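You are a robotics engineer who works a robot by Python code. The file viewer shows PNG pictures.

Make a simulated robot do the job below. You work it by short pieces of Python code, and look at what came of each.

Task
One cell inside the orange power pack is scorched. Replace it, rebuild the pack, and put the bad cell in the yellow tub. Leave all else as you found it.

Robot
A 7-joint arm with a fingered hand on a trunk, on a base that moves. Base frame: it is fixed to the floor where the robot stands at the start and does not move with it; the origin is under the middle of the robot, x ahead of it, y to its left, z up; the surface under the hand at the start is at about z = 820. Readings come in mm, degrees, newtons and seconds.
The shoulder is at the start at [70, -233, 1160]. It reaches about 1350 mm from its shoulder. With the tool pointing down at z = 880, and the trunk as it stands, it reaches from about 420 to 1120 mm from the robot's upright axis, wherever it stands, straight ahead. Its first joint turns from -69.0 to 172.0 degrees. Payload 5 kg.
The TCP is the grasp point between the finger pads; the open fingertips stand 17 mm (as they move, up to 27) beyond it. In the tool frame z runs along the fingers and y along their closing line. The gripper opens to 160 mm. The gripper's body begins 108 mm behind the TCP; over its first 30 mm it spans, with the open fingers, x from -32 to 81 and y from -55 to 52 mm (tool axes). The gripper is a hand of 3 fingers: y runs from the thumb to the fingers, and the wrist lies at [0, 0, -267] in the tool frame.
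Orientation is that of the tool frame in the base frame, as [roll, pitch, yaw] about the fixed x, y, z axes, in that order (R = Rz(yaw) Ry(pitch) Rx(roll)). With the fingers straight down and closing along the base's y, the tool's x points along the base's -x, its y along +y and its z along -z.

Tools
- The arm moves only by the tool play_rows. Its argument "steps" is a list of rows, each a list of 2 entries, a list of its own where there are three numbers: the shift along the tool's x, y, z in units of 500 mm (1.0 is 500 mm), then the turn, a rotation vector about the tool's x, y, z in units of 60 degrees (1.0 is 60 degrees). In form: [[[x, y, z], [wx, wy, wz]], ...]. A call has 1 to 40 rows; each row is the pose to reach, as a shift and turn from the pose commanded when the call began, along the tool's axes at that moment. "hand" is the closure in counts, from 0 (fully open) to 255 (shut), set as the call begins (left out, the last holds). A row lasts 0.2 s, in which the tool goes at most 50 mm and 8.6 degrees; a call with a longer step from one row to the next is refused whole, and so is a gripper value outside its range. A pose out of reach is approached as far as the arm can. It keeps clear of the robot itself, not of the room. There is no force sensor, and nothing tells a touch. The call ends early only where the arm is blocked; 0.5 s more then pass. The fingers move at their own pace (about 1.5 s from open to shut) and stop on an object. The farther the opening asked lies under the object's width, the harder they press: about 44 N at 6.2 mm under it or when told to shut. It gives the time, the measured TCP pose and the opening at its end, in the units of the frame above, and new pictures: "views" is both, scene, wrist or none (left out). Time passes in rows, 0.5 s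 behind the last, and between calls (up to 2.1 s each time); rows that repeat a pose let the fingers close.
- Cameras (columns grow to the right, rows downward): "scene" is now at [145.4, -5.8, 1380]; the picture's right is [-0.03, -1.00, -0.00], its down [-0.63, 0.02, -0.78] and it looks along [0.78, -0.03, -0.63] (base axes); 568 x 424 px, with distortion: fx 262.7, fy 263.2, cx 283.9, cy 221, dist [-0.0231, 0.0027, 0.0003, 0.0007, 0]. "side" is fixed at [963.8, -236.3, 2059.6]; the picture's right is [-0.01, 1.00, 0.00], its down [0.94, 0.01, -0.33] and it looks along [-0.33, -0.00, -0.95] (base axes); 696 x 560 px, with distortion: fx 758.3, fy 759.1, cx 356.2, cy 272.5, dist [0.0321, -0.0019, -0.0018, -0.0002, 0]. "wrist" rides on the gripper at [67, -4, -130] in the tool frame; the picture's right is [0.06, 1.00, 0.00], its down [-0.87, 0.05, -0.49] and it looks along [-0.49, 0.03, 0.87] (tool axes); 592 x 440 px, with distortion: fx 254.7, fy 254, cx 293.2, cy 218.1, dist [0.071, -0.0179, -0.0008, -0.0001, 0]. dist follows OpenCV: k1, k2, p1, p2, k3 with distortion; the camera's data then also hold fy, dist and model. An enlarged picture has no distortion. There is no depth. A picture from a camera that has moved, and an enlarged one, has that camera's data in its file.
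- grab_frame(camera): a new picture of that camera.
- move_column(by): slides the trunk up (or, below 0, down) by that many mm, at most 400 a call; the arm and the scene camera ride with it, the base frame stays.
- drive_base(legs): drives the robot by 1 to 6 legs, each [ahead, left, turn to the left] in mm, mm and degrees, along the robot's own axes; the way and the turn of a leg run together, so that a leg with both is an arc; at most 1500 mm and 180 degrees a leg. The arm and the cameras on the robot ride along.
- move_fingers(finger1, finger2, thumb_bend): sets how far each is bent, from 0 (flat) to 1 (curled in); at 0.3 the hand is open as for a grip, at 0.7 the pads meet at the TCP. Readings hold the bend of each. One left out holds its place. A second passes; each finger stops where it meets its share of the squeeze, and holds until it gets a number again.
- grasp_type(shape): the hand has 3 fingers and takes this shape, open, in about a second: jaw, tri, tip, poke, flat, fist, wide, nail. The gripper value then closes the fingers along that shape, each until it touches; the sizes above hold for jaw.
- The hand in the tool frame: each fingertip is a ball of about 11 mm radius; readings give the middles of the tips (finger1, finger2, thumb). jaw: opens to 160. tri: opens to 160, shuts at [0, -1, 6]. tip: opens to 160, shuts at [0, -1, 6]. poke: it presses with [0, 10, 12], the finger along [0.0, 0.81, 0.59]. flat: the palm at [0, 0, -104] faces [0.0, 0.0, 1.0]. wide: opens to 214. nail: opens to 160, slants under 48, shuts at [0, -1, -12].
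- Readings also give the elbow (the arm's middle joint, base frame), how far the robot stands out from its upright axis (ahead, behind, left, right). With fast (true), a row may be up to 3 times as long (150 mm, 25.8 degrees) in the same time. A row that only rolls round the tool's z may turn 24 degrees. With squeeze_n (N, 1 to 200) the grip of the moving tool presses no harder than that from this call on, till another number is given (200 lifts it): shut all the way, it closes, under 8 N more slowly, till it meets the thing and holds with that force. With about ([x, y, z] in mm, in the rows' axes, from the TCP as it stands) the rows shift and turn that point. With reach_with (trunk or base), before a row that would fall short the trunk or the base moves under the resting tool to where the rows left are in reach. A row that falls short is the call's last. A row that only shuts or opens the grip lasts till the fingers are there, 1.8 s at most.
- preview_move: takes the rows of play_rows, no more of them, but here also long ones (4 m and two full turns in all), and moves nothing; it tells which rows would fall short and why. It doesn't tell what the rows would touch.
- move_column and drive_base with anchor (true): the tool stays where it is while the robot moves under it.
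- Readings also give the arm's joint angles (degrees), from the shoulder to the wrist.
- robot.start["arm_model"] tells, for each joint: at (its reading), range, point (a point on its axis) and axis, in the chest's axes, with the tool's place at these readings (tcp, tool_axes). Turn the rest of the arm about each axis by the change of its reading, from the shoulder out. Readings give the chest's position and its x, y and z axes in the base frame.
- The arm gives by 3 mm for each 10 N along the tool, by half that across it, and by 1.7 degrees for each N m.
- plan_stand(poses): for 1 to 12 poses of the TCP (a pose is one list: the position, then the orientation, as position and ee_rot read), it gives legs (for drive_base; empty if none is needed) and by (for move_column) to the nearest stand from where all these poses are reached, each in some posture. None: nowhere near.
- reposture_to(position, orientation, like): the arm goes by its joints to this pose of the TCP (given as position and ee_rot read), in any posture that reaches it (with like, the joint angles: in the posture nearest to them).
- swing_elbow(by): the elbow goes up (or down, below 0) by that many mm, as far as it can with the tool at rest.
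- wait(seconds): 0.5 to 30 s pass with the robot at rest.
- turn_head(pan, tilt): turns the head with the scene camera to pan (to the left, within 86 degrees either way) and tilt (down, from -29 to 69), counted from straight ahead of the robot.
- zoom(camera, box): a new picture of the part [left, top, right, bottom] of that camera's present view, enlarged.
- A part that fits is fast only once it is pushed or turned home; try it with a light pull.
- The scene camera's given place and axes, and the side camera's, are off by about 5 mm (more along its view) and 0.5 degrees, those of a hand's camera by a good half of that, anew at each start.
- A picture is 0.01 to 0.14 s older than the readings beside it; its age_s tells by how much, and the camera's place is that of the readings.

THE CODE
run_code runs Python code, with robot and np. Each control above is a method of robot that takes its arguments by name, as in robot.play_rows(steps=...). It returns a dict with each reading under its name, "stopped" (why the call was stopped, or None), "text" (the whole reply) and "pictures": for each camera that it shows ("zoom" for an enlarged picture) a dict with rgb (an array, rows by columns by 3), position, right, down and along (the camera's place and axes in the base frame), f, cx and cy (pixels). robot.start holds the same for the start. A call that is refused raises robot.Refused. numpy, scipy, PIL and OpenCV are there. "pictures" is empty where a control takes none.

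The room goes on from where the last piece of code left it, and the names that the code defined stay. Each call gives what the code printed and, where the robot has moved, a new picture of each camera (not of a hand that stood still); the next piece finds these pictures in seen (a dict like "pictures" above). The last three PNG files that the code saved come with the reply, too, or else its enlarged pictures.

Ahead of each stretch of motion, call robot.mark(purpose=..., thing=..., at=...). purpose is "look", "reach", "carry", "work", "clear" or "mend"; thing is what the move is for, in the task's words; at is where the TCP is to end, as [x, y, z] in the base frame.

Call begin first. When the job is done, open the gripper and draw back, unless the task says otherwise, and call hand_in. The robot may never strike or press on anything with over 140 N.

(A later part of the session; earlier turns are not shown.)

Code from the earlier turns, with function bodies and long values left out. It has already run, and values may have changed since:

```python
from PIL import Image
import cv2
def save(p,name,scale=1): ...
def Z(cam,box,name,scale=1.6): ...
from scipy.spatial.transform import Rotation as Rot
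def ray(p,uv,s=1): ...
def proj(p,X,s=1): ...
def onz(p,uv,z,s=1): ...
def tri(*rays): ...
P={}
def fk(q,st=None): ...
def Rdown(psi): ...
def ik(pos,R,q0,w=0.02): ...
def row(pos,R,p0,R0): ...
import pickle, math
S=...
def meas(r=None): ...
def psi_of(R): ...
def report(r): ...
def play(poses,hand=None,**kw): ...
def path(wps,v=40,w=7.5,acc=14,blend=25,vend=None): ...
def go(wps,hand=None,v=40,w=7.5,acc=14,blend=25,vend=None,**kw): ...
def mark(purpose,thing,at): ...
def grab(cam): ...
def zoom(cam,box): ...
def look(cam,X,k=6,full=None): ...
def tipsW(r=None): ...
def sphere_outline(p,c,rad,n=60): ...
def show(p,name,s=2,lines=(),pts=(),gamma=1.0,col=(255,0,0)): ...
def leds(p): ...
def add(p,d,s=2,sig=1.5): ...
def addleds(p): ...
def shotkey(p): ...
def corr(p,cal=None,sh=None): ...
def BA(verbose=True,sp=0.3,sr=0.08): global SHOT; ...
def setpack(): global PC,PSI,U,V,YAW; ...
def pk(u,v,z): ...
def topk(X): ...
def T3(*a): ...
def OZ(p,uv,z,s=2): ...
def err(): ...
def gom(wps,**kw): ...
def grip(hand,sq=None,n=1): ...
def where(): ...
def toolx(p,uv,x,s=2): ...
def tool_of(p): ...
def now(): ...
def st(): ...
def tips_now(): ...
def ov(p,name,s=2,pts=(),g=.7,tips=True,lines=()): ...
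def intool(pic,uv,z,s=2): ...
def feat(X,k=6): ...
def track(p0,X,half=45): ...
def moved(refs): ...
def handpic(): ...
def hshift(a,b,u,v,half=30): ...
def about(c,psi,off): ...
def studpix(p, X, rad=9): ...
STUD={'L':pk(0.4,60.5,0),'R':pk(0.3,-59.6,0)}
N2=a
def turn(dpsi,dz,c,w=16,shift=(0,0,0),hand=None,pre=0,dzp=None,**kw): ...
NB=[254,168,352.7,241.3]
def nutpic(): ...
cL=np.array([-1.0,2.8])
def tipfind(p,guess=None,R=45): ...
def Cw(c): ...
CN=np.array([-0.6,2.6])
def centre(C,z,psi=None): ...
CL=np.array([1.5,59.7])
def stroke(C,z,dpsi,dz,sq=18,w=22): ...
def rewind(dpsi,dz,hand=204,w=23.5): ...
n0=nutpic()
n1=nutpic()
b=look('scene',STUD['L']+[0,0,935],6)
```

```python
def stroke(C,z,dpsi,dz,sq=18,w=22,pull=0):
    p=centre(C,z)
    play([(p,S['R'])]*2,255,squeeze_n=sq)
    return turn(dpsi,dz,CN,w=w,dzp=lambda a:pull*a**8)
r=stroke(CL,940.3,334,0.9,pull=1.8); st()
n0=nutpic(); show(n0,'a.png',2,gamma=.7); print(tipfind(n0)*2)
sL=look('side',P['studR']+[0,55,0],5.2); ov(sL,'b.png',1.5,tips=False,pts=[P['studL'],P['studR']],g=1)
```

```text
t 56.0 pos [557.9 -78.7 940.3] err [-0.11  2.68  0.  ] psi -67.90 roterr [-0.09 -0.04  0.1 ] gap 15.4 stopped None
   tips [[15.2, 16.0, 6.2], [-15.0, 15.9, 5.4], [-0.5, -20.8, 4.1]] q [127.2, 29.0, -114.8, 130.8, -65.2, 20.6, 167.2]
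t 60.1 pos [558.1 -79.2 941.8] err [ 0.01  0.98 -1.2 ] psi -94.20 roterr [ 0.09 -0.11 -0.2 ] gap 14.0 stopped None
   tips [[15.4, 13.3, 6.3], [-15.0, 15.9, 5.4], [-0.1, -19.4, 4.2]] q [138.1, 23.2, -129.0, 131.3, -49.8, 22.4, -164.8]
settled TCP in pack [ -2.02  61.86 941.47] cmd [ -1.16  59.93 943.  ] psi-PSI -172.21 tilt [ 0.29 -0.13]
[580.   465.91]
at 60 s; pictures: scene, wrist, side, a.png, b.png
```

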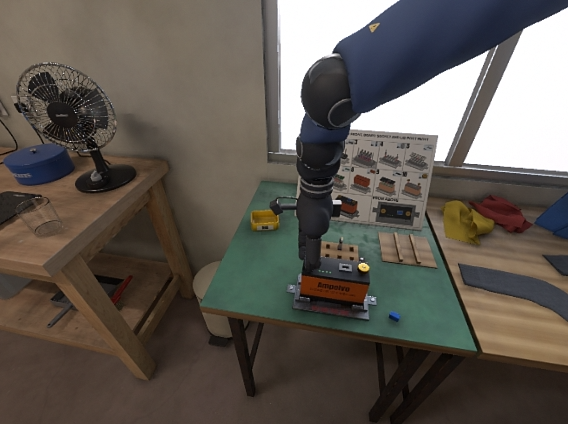

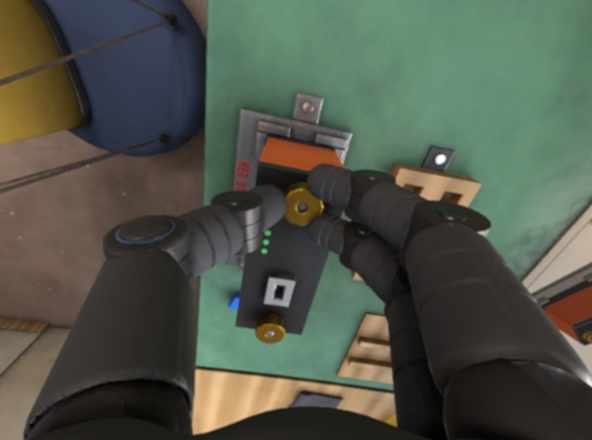

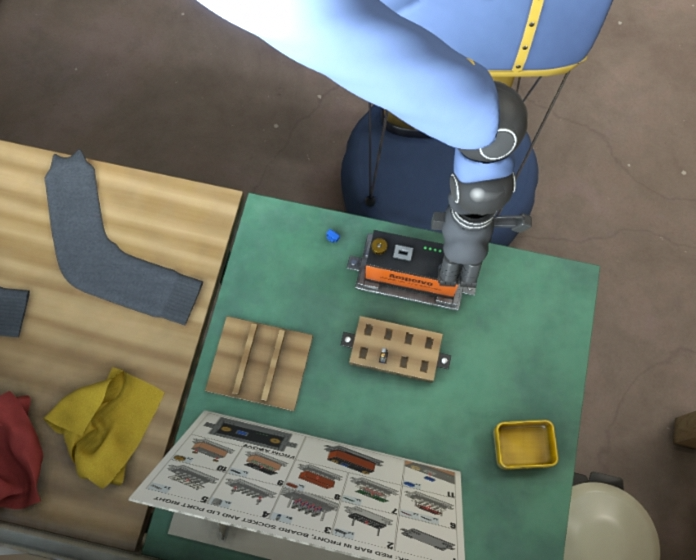

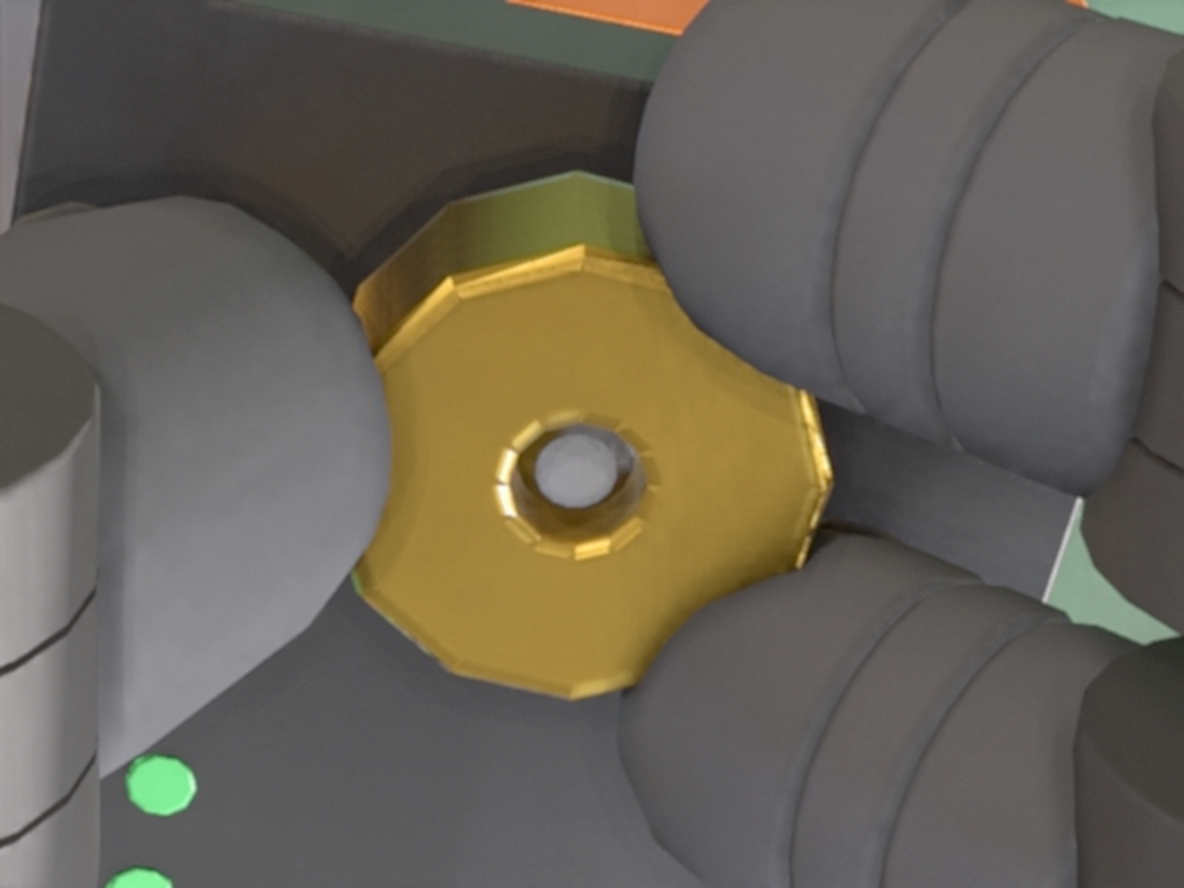

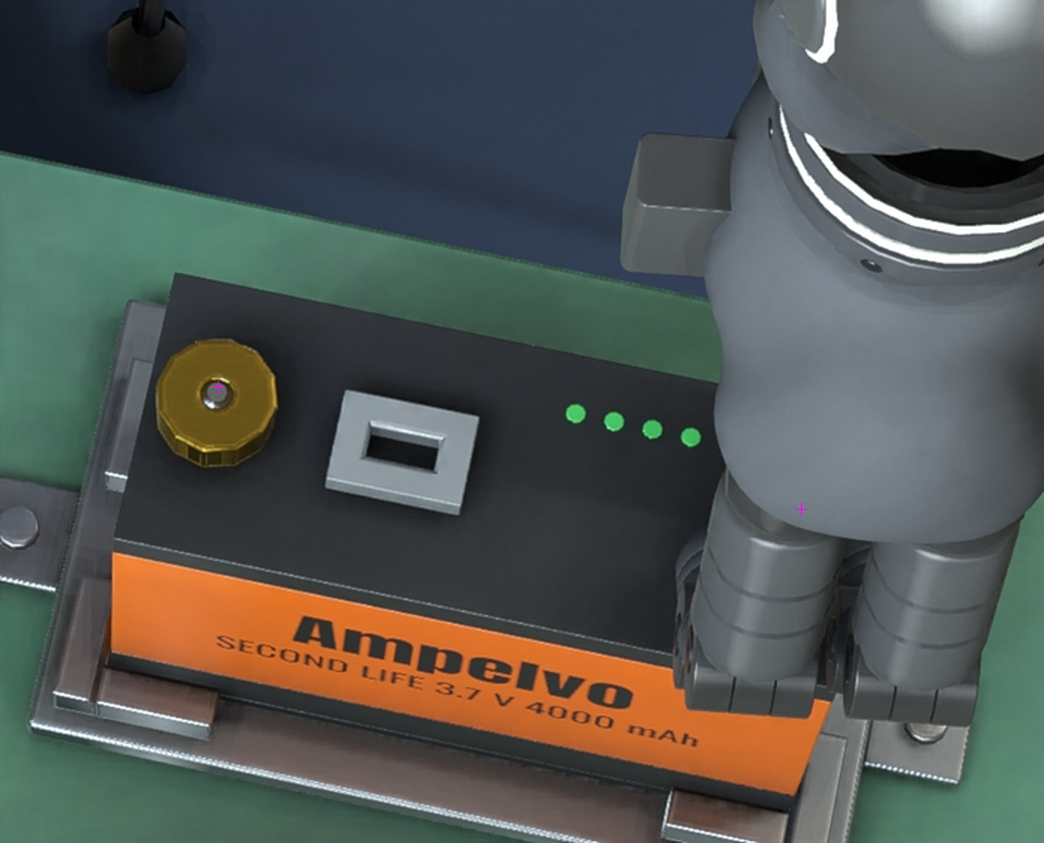

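```python
r=rewind(-334,-1.8)
r=stroke(CL,941.0,334,0.9,pull=1.6); st()
n0=nutpic(); show(n0,'a.png',1.5,gamma=.7)
```

```text
t 65.3 pos [558.4 -79.7 941.8] err [0.39 1.68 0.6 ] psi -68.00 roterr [-0.06 -0.13  0.  ] gap 33.6 stopped None
   tips [[14.6, 26.8, 6.1], [-15.4, 25.7, 6.1], [-0.5, -28.2, 3.9]] q [127.3, 29.0, -115.0, 130.9, -65.0, 20.4, 167.3]
t 66.9 pos [557.3 -79.2 941.1] err [-0.71  2.18  0.1 ] psi -68.00 roterr [-0.09 -0.04  0.  ] gap 14.4 stopped None
   tips [[15.3, 15.5, 5.7], [-15.0, 15.6, 5.8], [0.3, -18.8, 4.9]] q [127.2, 29.0, -115.0, 130.9, -65.0, 20.4, 167.2]
t 70.9 pos [557.5 -79.  943.1] err [-0.59  1.18 -0.4 ] psi -93.90 roterr [ 0.19 -0.21  0.1 ] gap 13.2 stopped None
   tips [[15.3, 15.5, 5.7], [-15.0, 15.6, 5.8], [-0.8, -18.1, 4.1]] q [138.1, 23.3, -128.7, 131.4, -50.0, 22.4, -165.0]
settled TCP in pack [ -1.84  62.28 942.08] cmd [ -1.16  59.93 943.5 ] psi-PSI -171.84 tilt [ 0.28 -0.19]
at 71 s; pictures: scene, wrist, side, a.png
```

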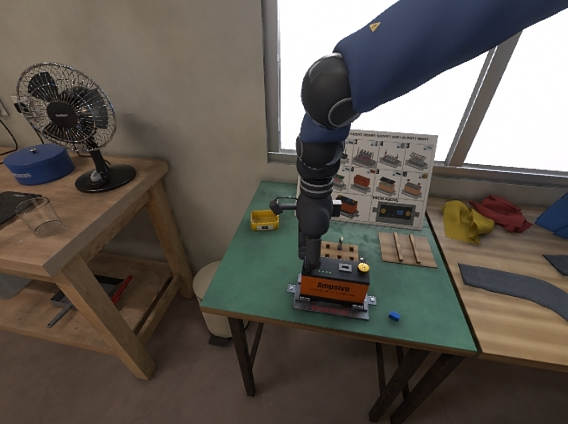

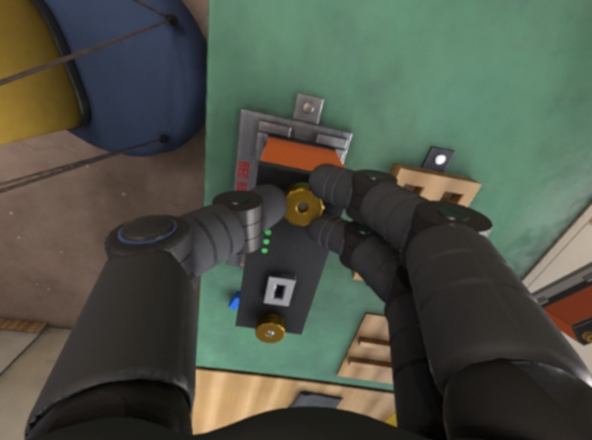

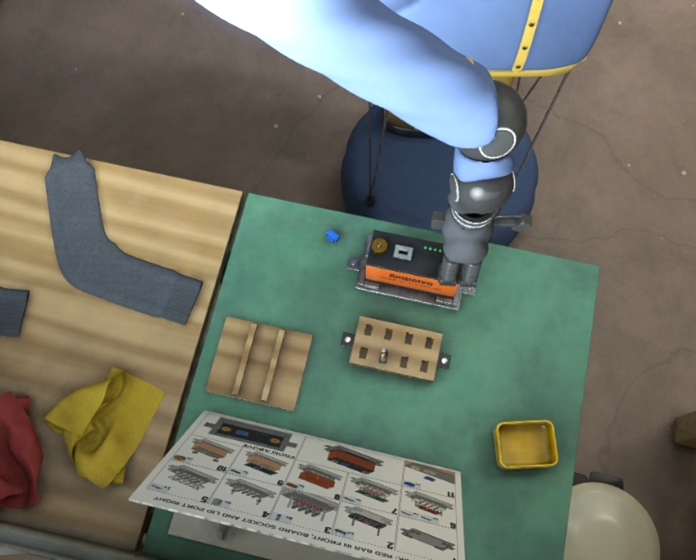

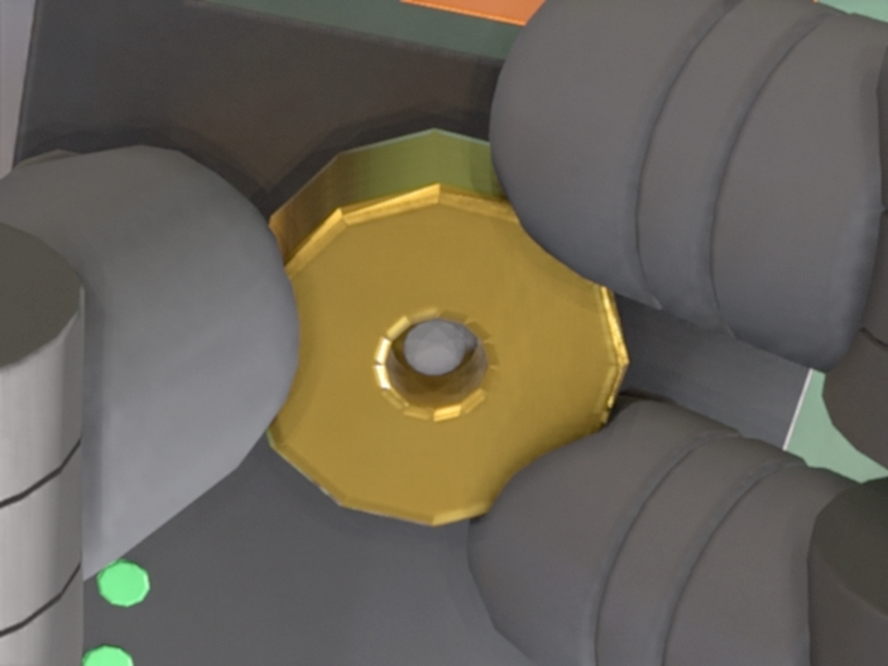

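```python
import io,contextlib
def quiet(f,*a,**k):
    with contextlib.redirect_stdout(io.StringIO()) as s: r=f(*a,**k)
    if isinstance(r,dict) and r.get('stopped'): print(s.getvalue())
    return r
def depth(p):
    a=p['rgb'].astype(float); gold=(a[...,0]>a[...,2]*1.5+10)
    g=cv2.morphologyEx(gold.astype(np.uint8),cv2.MORPH_OPEN,np.ones((5,5),np.uint8))
    n,lab,stt,cen=cv2.connectedComponentsWithStats(g); i=lab[300,290] or lab[290,290]
    m=(lab==i); rows=np.where(m[:,270:315].any(1))[0]; yb=rows.max()
    win=(a[yb-160:yb-70,280:302,2]>0.72*a[yb-160:yb-70,280:302,0]).mean(1)>0.4
    return (yb-(yb-160+np.where(win)[0].max()))/4.55 if win.any() else None
d0=depth(n0); print(d0); zL=941.0; TURNS={'L':1312}; pics=[]
for i in range(3):
    zL+=0.93
    quiet(rewind,-334,-1.6); r=quiet(stroke,CL,zL,334,0.9,pull=1.6); TURNS['L']+=334
    n0=nutpic(); d=depth(n0); pics.append(n0['rgb'][120:360,170:420]); ez=(now()[0]+meas()[0])[2]/2-S['p'][2]
    print(TURNS,d,'err z %.2f'%ez,r['finger_gap'])
    if r['stopped'] or d is None or d-d0>1.8 or d-d0<0.3 or ez>0.6: break
    d0=d
Image.fromarray((255*(np.hstack(pics)/255.)**.7).astype(np.uint8)).resize((500*len(pics),480),Image.LANCZOS).save('a.png')
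```

```text
22.197802197802197
{'L': 1646} 24.175824175824175 err z -0.79 14.8
at 82 s; pictures: scene, wrist, side, a.png
```

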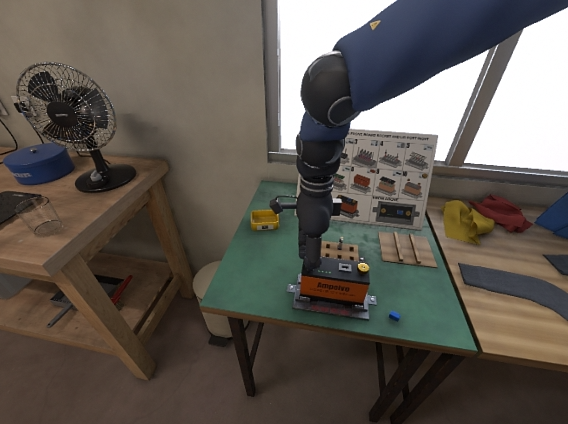

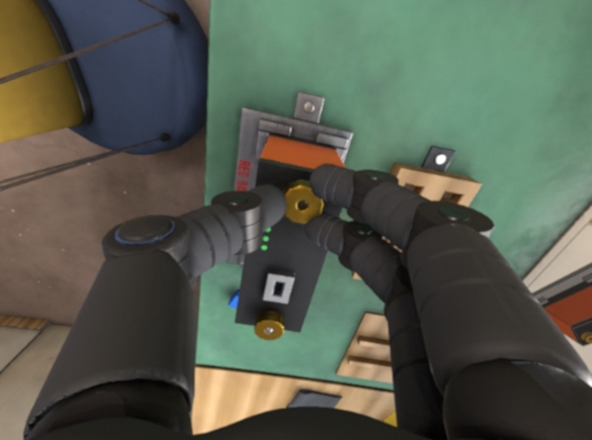

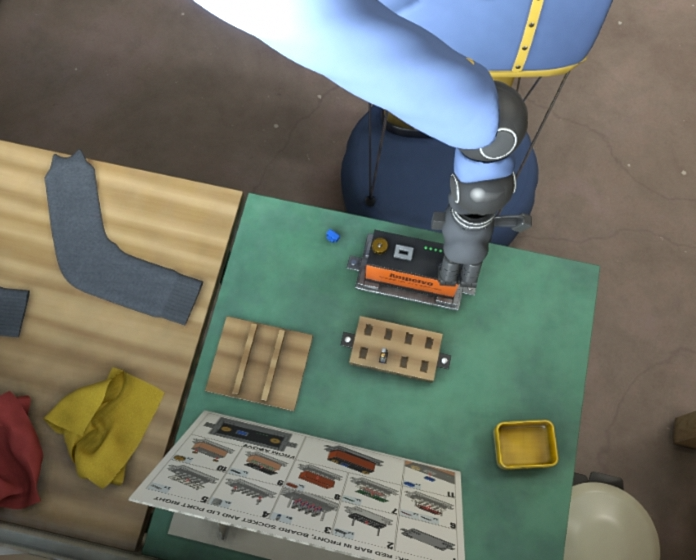

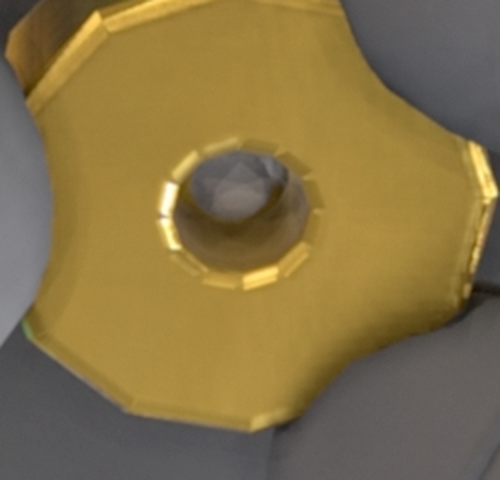

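```python
def nextL():
    global zL
    zL+=0.93
    quiet(rewind,-334,-1.6); r=quiet(stroke,CL,zL,334,0.9,pull=1.6); TURNS['L']+=334
    n0=nutpic(); ez=(now()[0]+meas()[0])[2]/2-S['p'][2]
    print(TURNS,depth(n0),'err z %.2f'%ez,r['finger_gap']); show(n0,'a.png',1.5,gamma=.7); return n0
n0=nextL()
```

```text
{'L': 1980} None err z 0.72 14.3
at 92 s; pictures: scene, wrist, side, a.png
```

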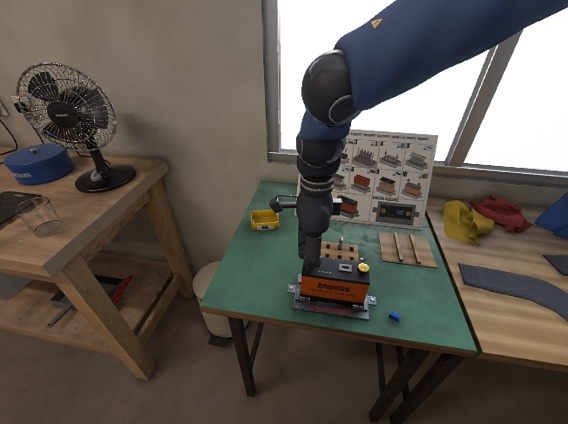

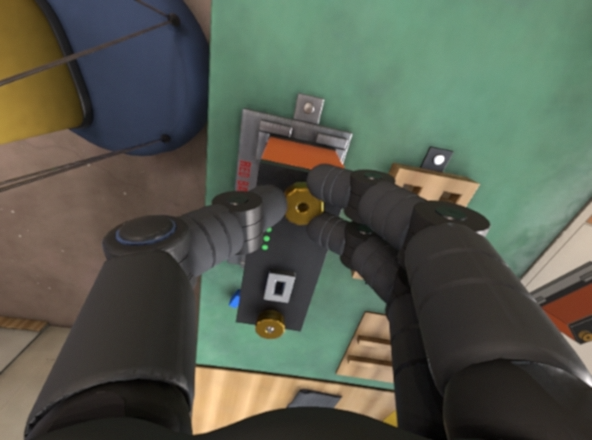

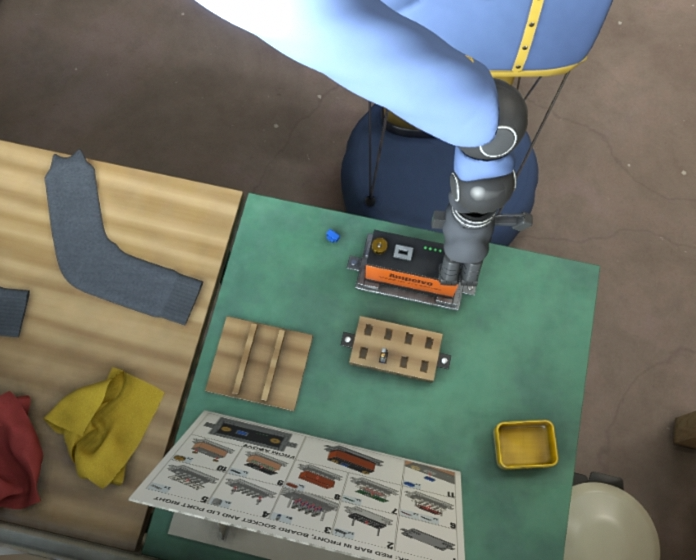

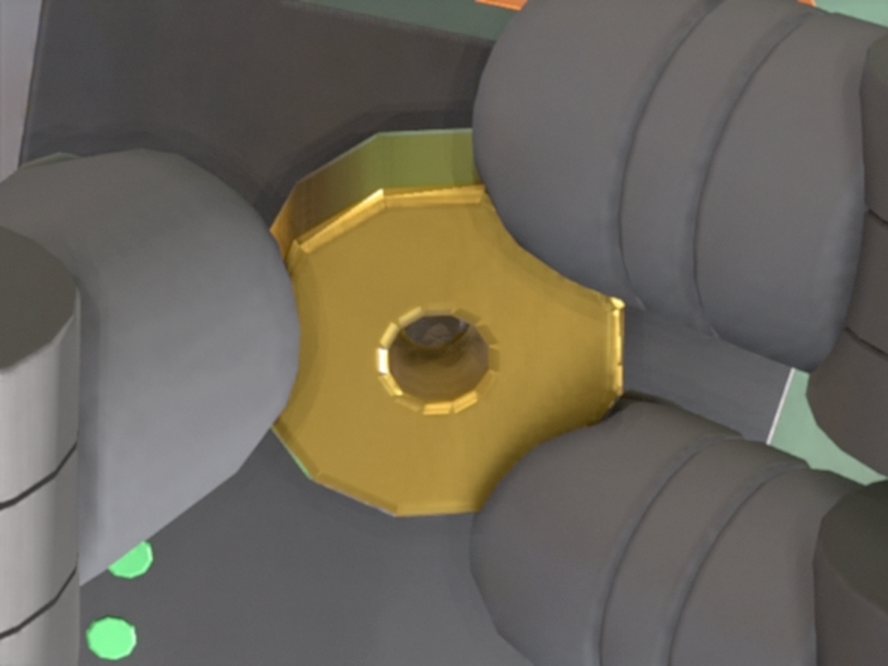

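```python
NUTPARK={'L':(-45,145),'R':(-45,205)}
ps=S['psi']; print(ps)
mark('carry','left nut: set it aside',pk(*NUTPARK['L'],838))
p0=S['p'].copy()
r=go([(p0+[0,0,14],ps)],v=8,acc=5)
a=look('scene',STUD['L']+[0,0,935],6); ov(a,'b.png',1.5,g=.6,tips=False)
r=go([(p0+[0,0,24],ps),(centre((-40,138),965,258),258),(centre(NUTPARK['L'],900,258),258),(centre(NUTPARK['L'],840.5,258),258)],v=36,acc=12,blend=15,vend=5); S['psi']=258; st()
n0=nutpic(); show(n0,'a.png',1.5,gamma=.7)
a=look('scene',pk(*NUTPARK['L'],830),6); ov(a,'c.png',1.5,g=.6,tips=False)
```

```text
266.0
t 93.3 pos [556.4 -79.7 962.2] err [-1.69  0.48  2.84] psi -94.10 roterr [ 0.29 -0.12 -0.1 ] gap 14.9 stopped None
   tips [[14.3, 14.3, 6.6], [-15.1, 17.1, 5.3], [-0.5, -19.1, 3.8]] q [139.7, 23.7, -128.5, 131.1, -50.1, 24.6, -165.2]
t 95.9 pos [527.9  12.9 840.9] err [-2.68 -0.4   0.4 ] psi -102.20 roterr [-0.02 -0.1  -0.2 ] gap 14.6 stopped None
   tips [[14.3, 14.3, 6.6], [-15.1, 17.1, 5.3], [-0.5, -19.1, 3.8]] q [127.2, 11.4, -126.3, 130.2, -47.0, 11.9, -146.5]
settled TCP in pack [-49.15 146.83 840.54] cmd [-47.6 145.6 840.5] psi-PSI -179.98 tilt [ 0.11 -0.18]
at 96 s; pictures: scene, wrist, side, b.png, a.png, c.png
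```

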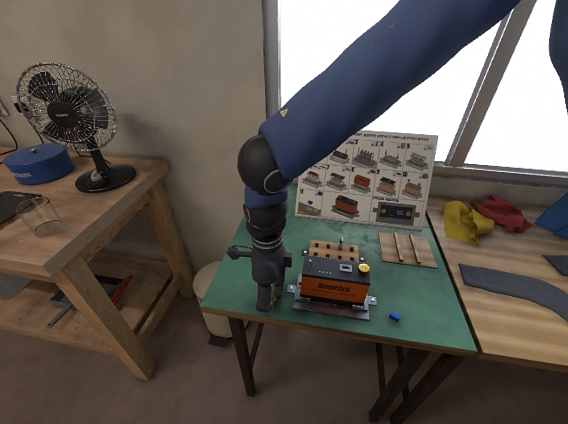

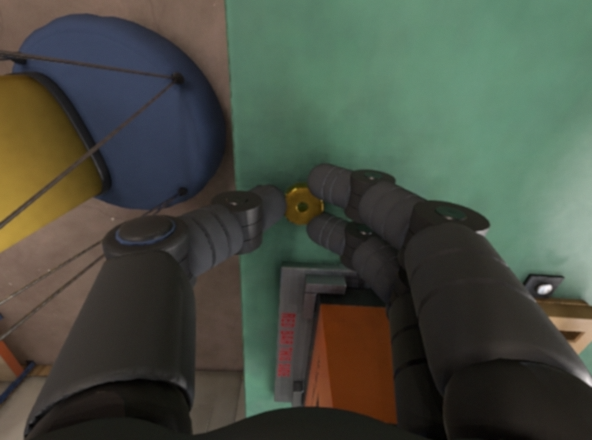

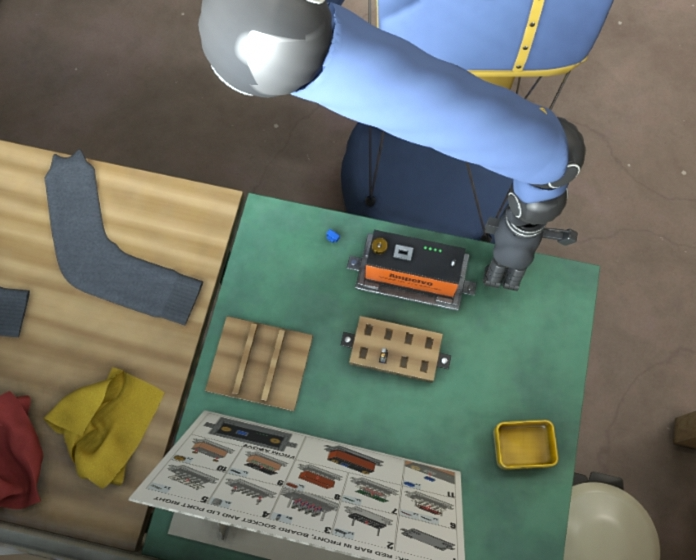

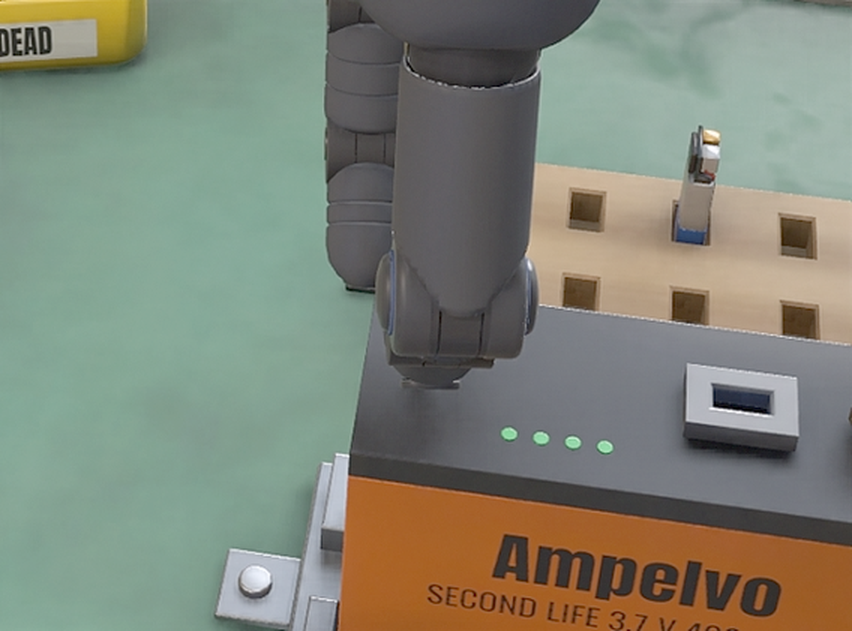

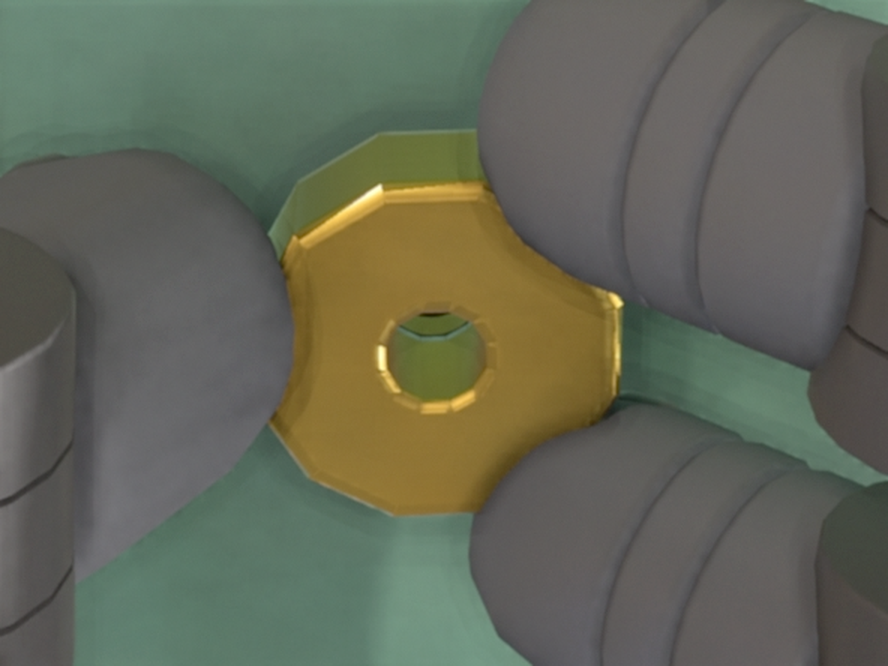

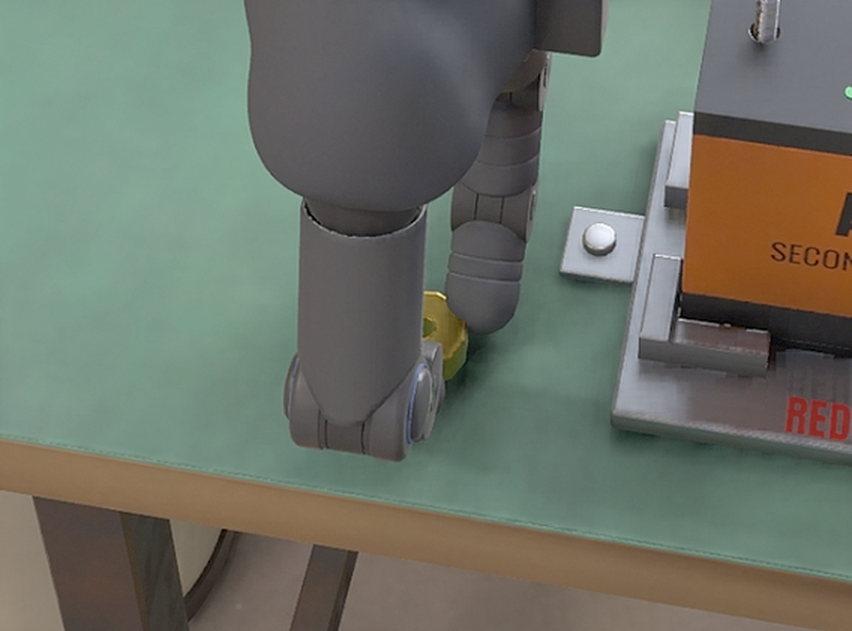

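```python
r=go([(centre(NUTPARK['L'],838.0,258),258)],v=1,acc=1,squeeze_n=5); st()
n0=nutpic(); show(n0,'a.png',1.2,gamma=.7)
mark('clear','left nut',pk(*NUTPARK['L'],900))
r=grip(204)
n1=nutpic(); show(n1,'b.png',1.2,gamma=.7)
```

```text
t 97.0 pos [527.8  14.6 839.1] err [-2.78  1.3   1.1 ] psi -102.20 roterr [-0.02 -0.1  -0.2 ] gap 12.9 stopped None
   tips [[14.8, 15.4, 7.7], [-15.1, 17.1, 5.3], [0.5, -19.3, 5.5]] q [127.0, 11.3, -126.5, 130.0, -47.0, 11.7, -146.6]
settled TCP in pack [-50.38 147.34 839.63] cmd [-47.6 145.6 838. ] psi-PSI -179.97 tilt [ 0.14 -0.04]
t 98.5 pos [530.2  13.8 838.4] err [-0.38  0.5   0.4 ] psi -102.20 roterr [-0.02 -0.1  -0.2 ] gap 35.1 stopped None
   tips [[14.3, 27.6, 5.9], [-15.2, 24.1, 6.1], [0.0, -28.1, 4.0]] q [126.9, 11.3, -126.5, 129.9, -47.0, 11.6, -146.7]
at 98 s; pictures: scene, wrist, side, a.png, b.png
```

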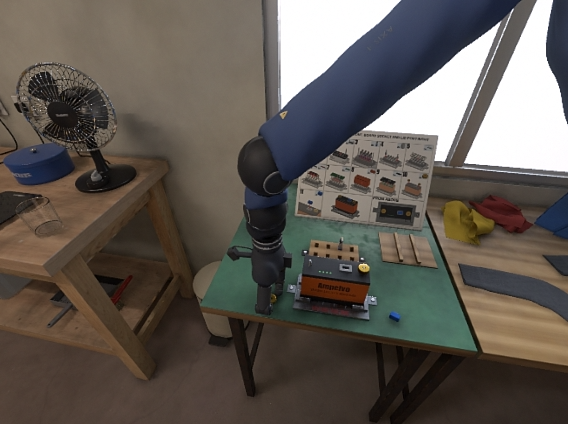

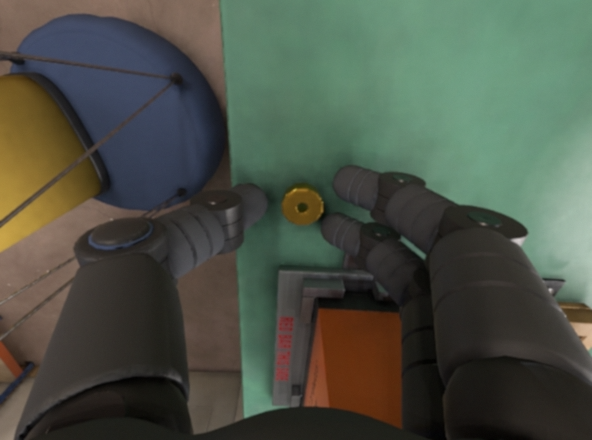

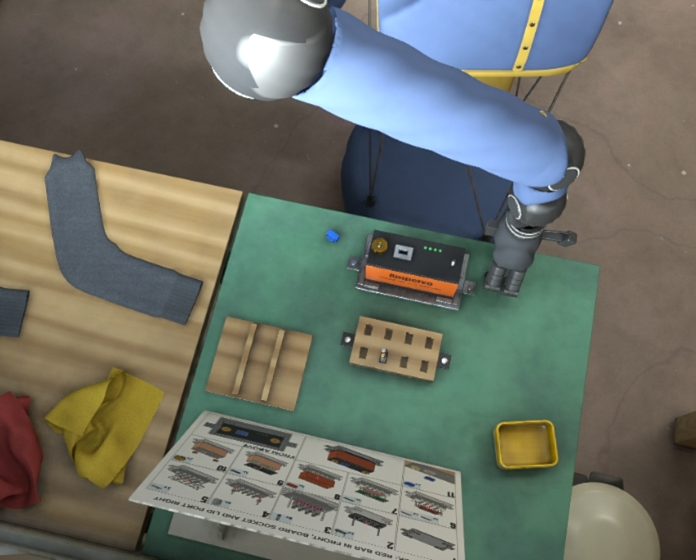

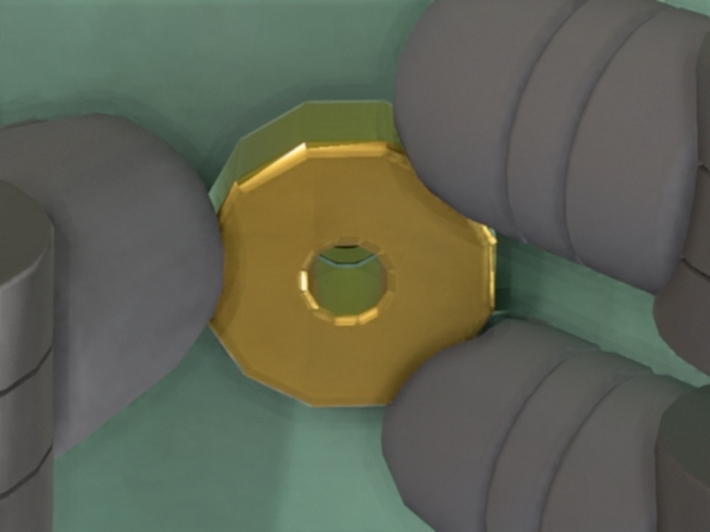

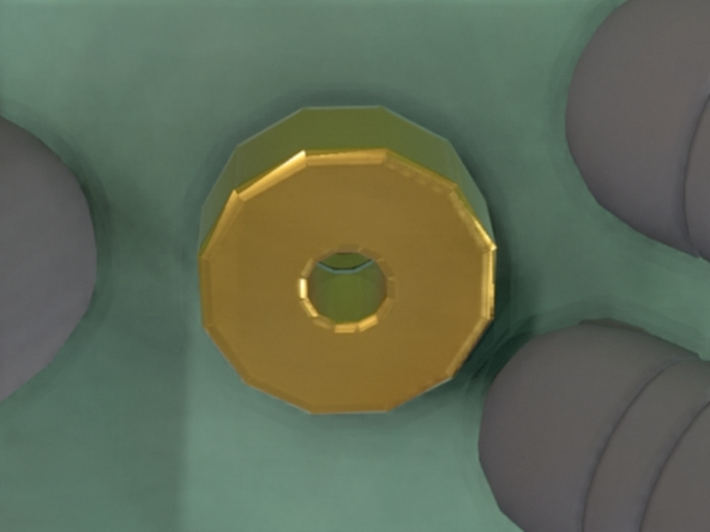

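```python
def digit_pts(tip,side,slant,r):
    """spheres (centre, radius) of a distal link and its nail, tool frame; side=+1 fingers, -1 thumb"""
    ax=np.array([0,-side*math.sin(math.radians(slant)),math.cos(math.radians(slant))]); do=np.array([0,side*ax[2],abs(ax[1])])
    out=[(np.array(tip)-ax*s,r) for s in (0,5,10,15,20,26)]
    for a in (1,5,9):
        for x in (-5,0,5): out.append((np.array(tip)+ax*a+do*(r-1.5)+[x,0,0],1.3))
    return out
def hand_pts(yf,yt,which=(0,1,2)):
    D=[digit_pts((15,yf,6),1,46,11),digit_pts((-15,yf,6),1,46,11),digit_pts((0,yt,5),-1,29,12)]
    return [s for i in which for s in D[i]]
def boxdist(X,lo_,hi_):
    X=topk(X); d=np.maximum(np.maximum(np.array(lo_)-X,X-np.array(hi_)),0); 
    return np.linalg.norm(d) if d.any() else -min(np.min(X-np.array(lo_)),np.min(np.array(hi_)-X))
def clear_frame(psi,z,yf,yt,yc):
    R=Rdown(psi); p=pk(0,-60,z)-R@np.array([0,yc,0])
    return min(boxdist(p+R@c,(-10,-35,900),(10,-7,927.5))-r for c,r in hand_pts(yf,yt))
for psi in range(60,141,5): print(psi,'%.1f %.1f'%(clear_frame(psi,940.5,19.5,-21,2.6),clear_frame(psi,940.5,26.5,-27.5,2.6)),end=' | ')
print()
for z,yf,yt in ((946,16.5,-17.6),(947,16.5,-17.6),(948,16.5,-17.6),(946,19.5,-21),(947,19.5,-21)):
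    print(z,yf,min(clear_frame(psi,z,yf,yt,3.2) for psi in range(0,360,5)))
```

```text
60 -2.0 0.2 | 65 -0.9 2.2 | 70 0.5 4.2 | 75 2.0 6.3 | 80 3.7 8.4 | 85 5.5 10.5 | 90 7.3 12.6 | 95 9.1 14.0 | 100 9.6 11.9 | 105 7.7 9.8 | 110 5.9 7.6 | 115 4.1 5.5 | 120 2.3 3.5 | 125 0.7 1.5 | 130 -0.8 -0.3 | 135 -2.1 -1.8 | 140 -2.9 -3.0 | 
946 16.5 -0.7620783768410775
947 16.5 -0.29543855201567304
948 16.5 0.3845880291869912
946 19.5 -1.8856534373481282
947 19.5 -0.8856534373481282
at 98 s; pictures: none, as the robot has not moved
```

```python
CR_=np.array([1.0,-60.3])
mark('reach','right nut of the power pack',centre(CR_,940,73))
r=go([(centre(NUTPARK['L'],885,258),258),(centre((-40,140),975,225),225),(centre((-15,40),980,150),150),(centre(CR_,972,80),80),(centre(CR_,955,73),73)],hand=202,v=44,w=8.3,acc=14,blend=14); S['psi']=73; st()
n1=look('wrist',STUD['R']+[0,0,933],4); ov(n1,'a.png',1.5,pts=[P['studR']])
sL=look('side',P['studR']+[0,75,0],5.2); ov(sL,'b.png',2,tips=False,pts=[P['studL'],P['studR']],g=1)
```

```text
t 104.4 pos [ 537.  -199.1  956.2] err [-0.38  0.44  1.2 ] psi 72.90 roterr [ 0.2  -0.37 -0.1 ] gap 33.1 stopped None
   tips [[14.3, 27.6, 5.9], [-15.2, 26.9, 5.8], [-0.1, -28.3, 5.2]] q [135.7, 41.4, -123.6, 136.4, -65.6, 21.5, 16.8]
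settled TCP in pack [  4.07 -60.92 955.53] cmd [  3.54 -61.12 955.  ] psi-PSI -4.96 tilt [-0.07 -0.4 ]
at 104 s; pictures: scene, wrist, side, a.png, b.png
```

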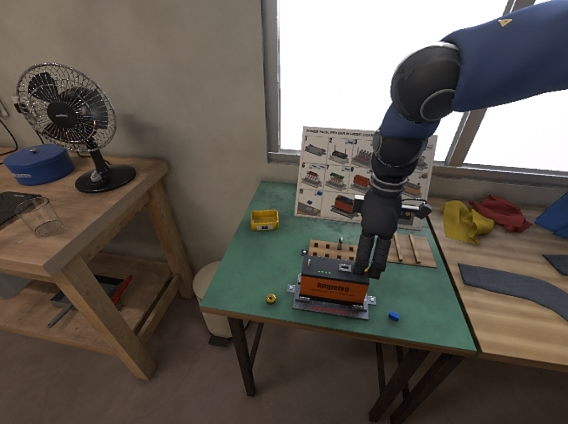

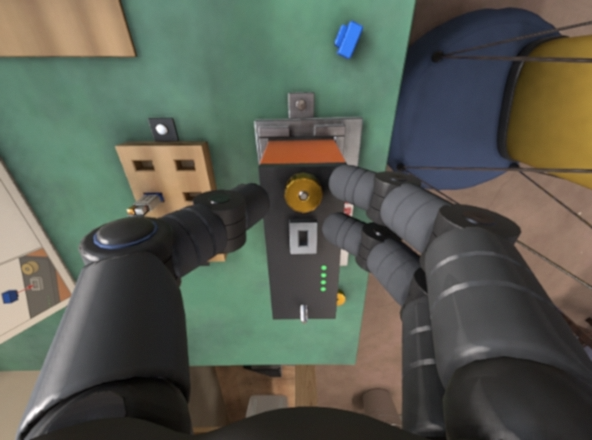

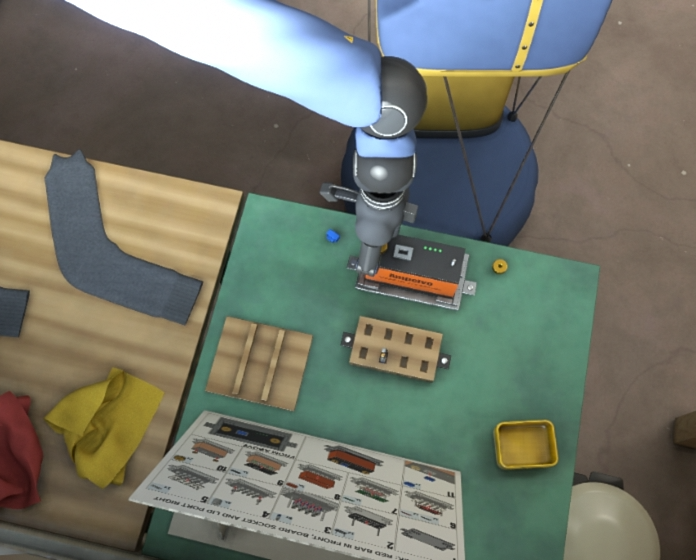

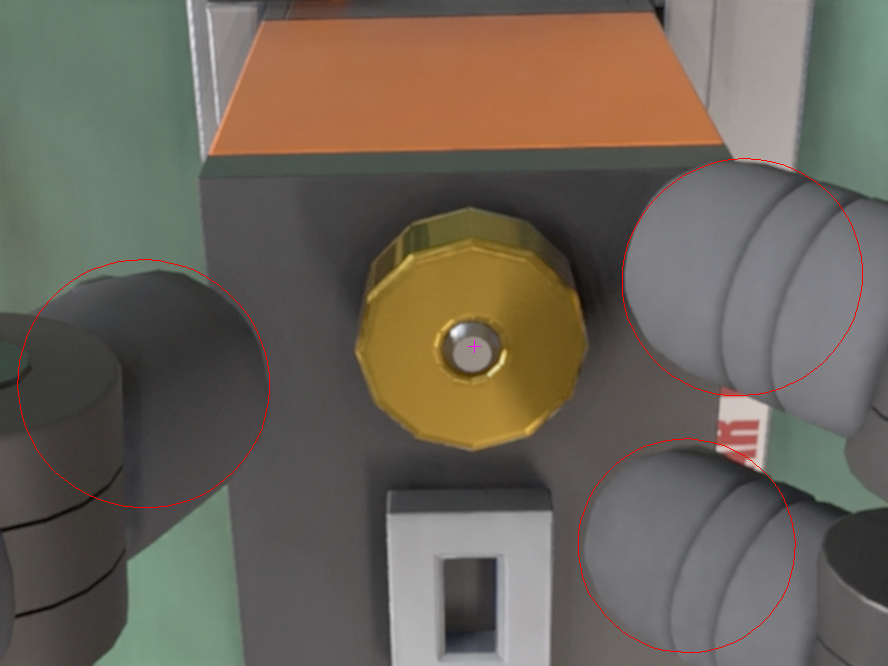

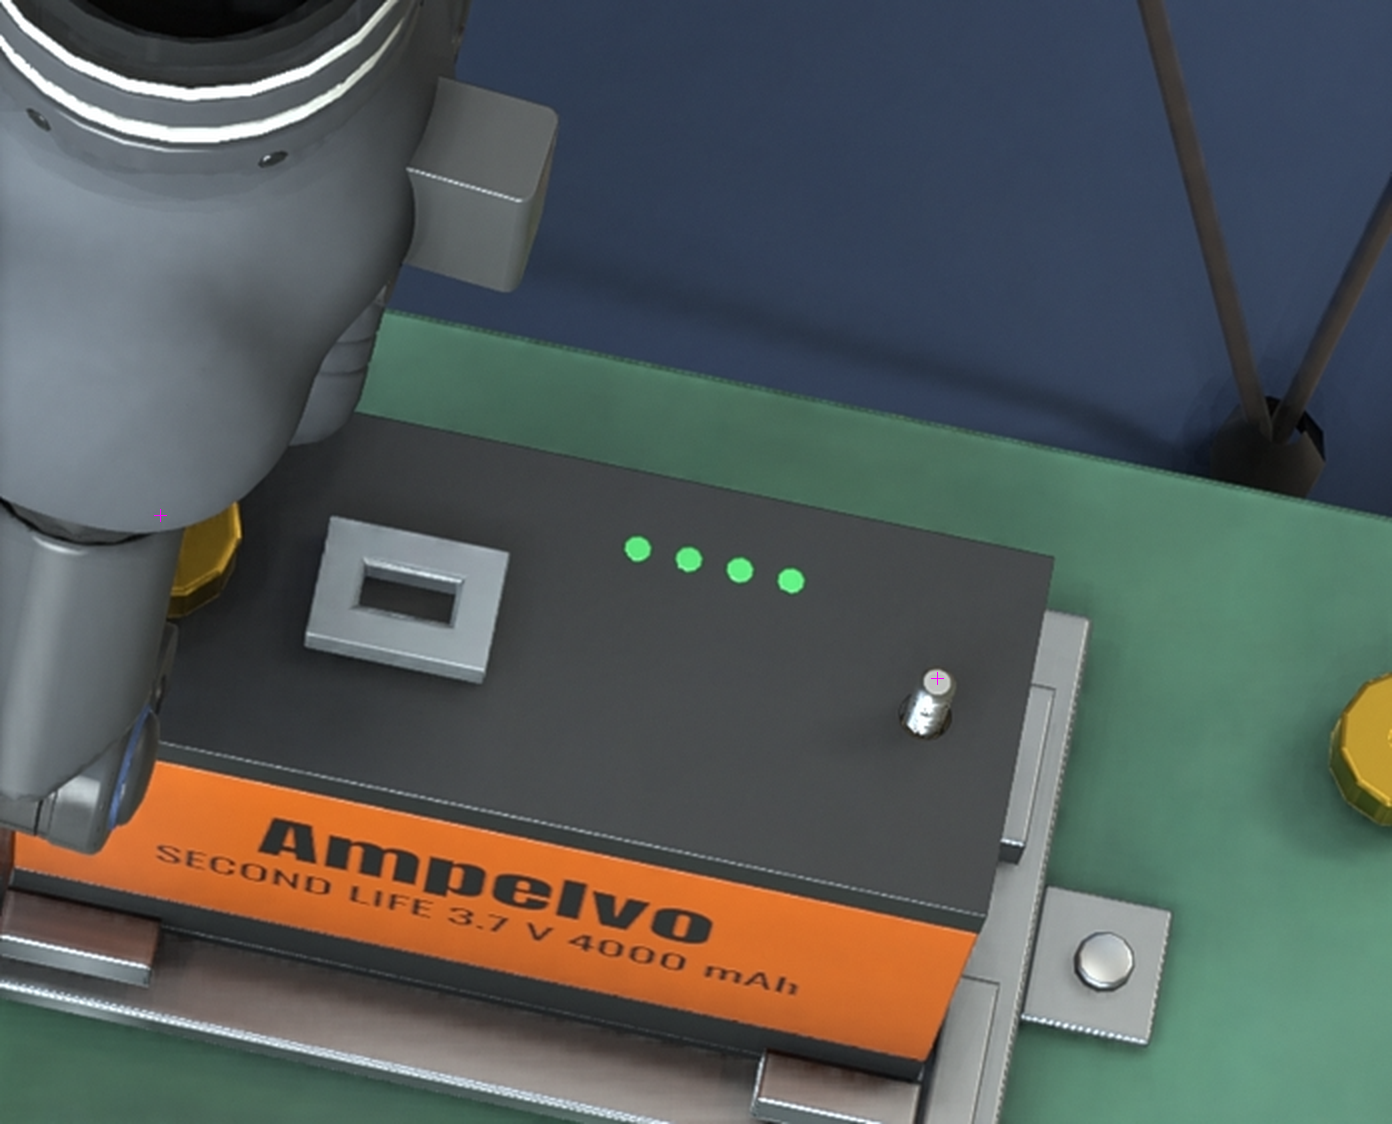

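```python
c=intool(n1,(472,353),20.0,1.5); print(c,Cw(c)); CR_=(Cw(c)[:2]+CR_)/2; print(CR_)
r=go([(centre(CR_,940.2,73),73)],v=8,acc=4)
mark('work','right nut: unscrew',S['p'])
r=grip(255,20)
n0=nutpic(); show(n0,'a.png',1.2,gamma=.7)
r=turn(48,0,CN,w=12); st(); TURNS['R']=48
n0=nutpic(); show(n0,'b.png',1.2,gamma=.7)
```

```text
[-1.39  4.1  20.  ] [ -0.42 -59.39 955.  ]
[  0.29 -59.84]
t 105.5 pos [ 535.6 -198.4  941.6] err [-1.18  0.54  1.4 ] psi 73.00 roterr [ 0.1  -0.35 -0.  ] gap 33.1 stopped None
   tips [[14.3, 27.6, 5.9], [-15.2, 26.9, 5.8], [-0.1, -28.3, 5.2]] q [134.3, 41.2, -123.8, 136.8, -65.3, 19.7, 17.3]
t 106.8 pos [ 535.6 -198.3  941.9] err [-1.18  0.64  1.7 ] psi 73.00 roterr [ 0.2  -0.37 -0.  ] gap 12.8 stopped None
   tips [[14.8, 15.2, 7.0], [-14.8, 16.6, 6.3], [0.3, -19.0, 3.5]] q [134.3, 41.3, -123.8, 136.8, -65.2, 19.8, 17.2]
t 108.4 pos [ 537.  -196.6  942.8] err [-0.01  0.18  2.6 ] psi 120.90 roterr [ 0.07 -0.31 -0.1 ] gap 12.8 stopped None
   tips [[15.0, 15.1, 6.8], [-15.0, 16.3, 5.2], [0.5, -17.1, 3.7]] q [134.4, 40.7, -124.1, 136.7, -64.9, 19.9, -30.5]
settled TCP in pack [  3.35 -58.6  943.22] cmd [  2.6  -58.51 940.2 ] psi-PSI 43.10 tilt [-0.16 -0.51]
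at 108 s; pictures: scene, wrist, side, a.png, b.png
```

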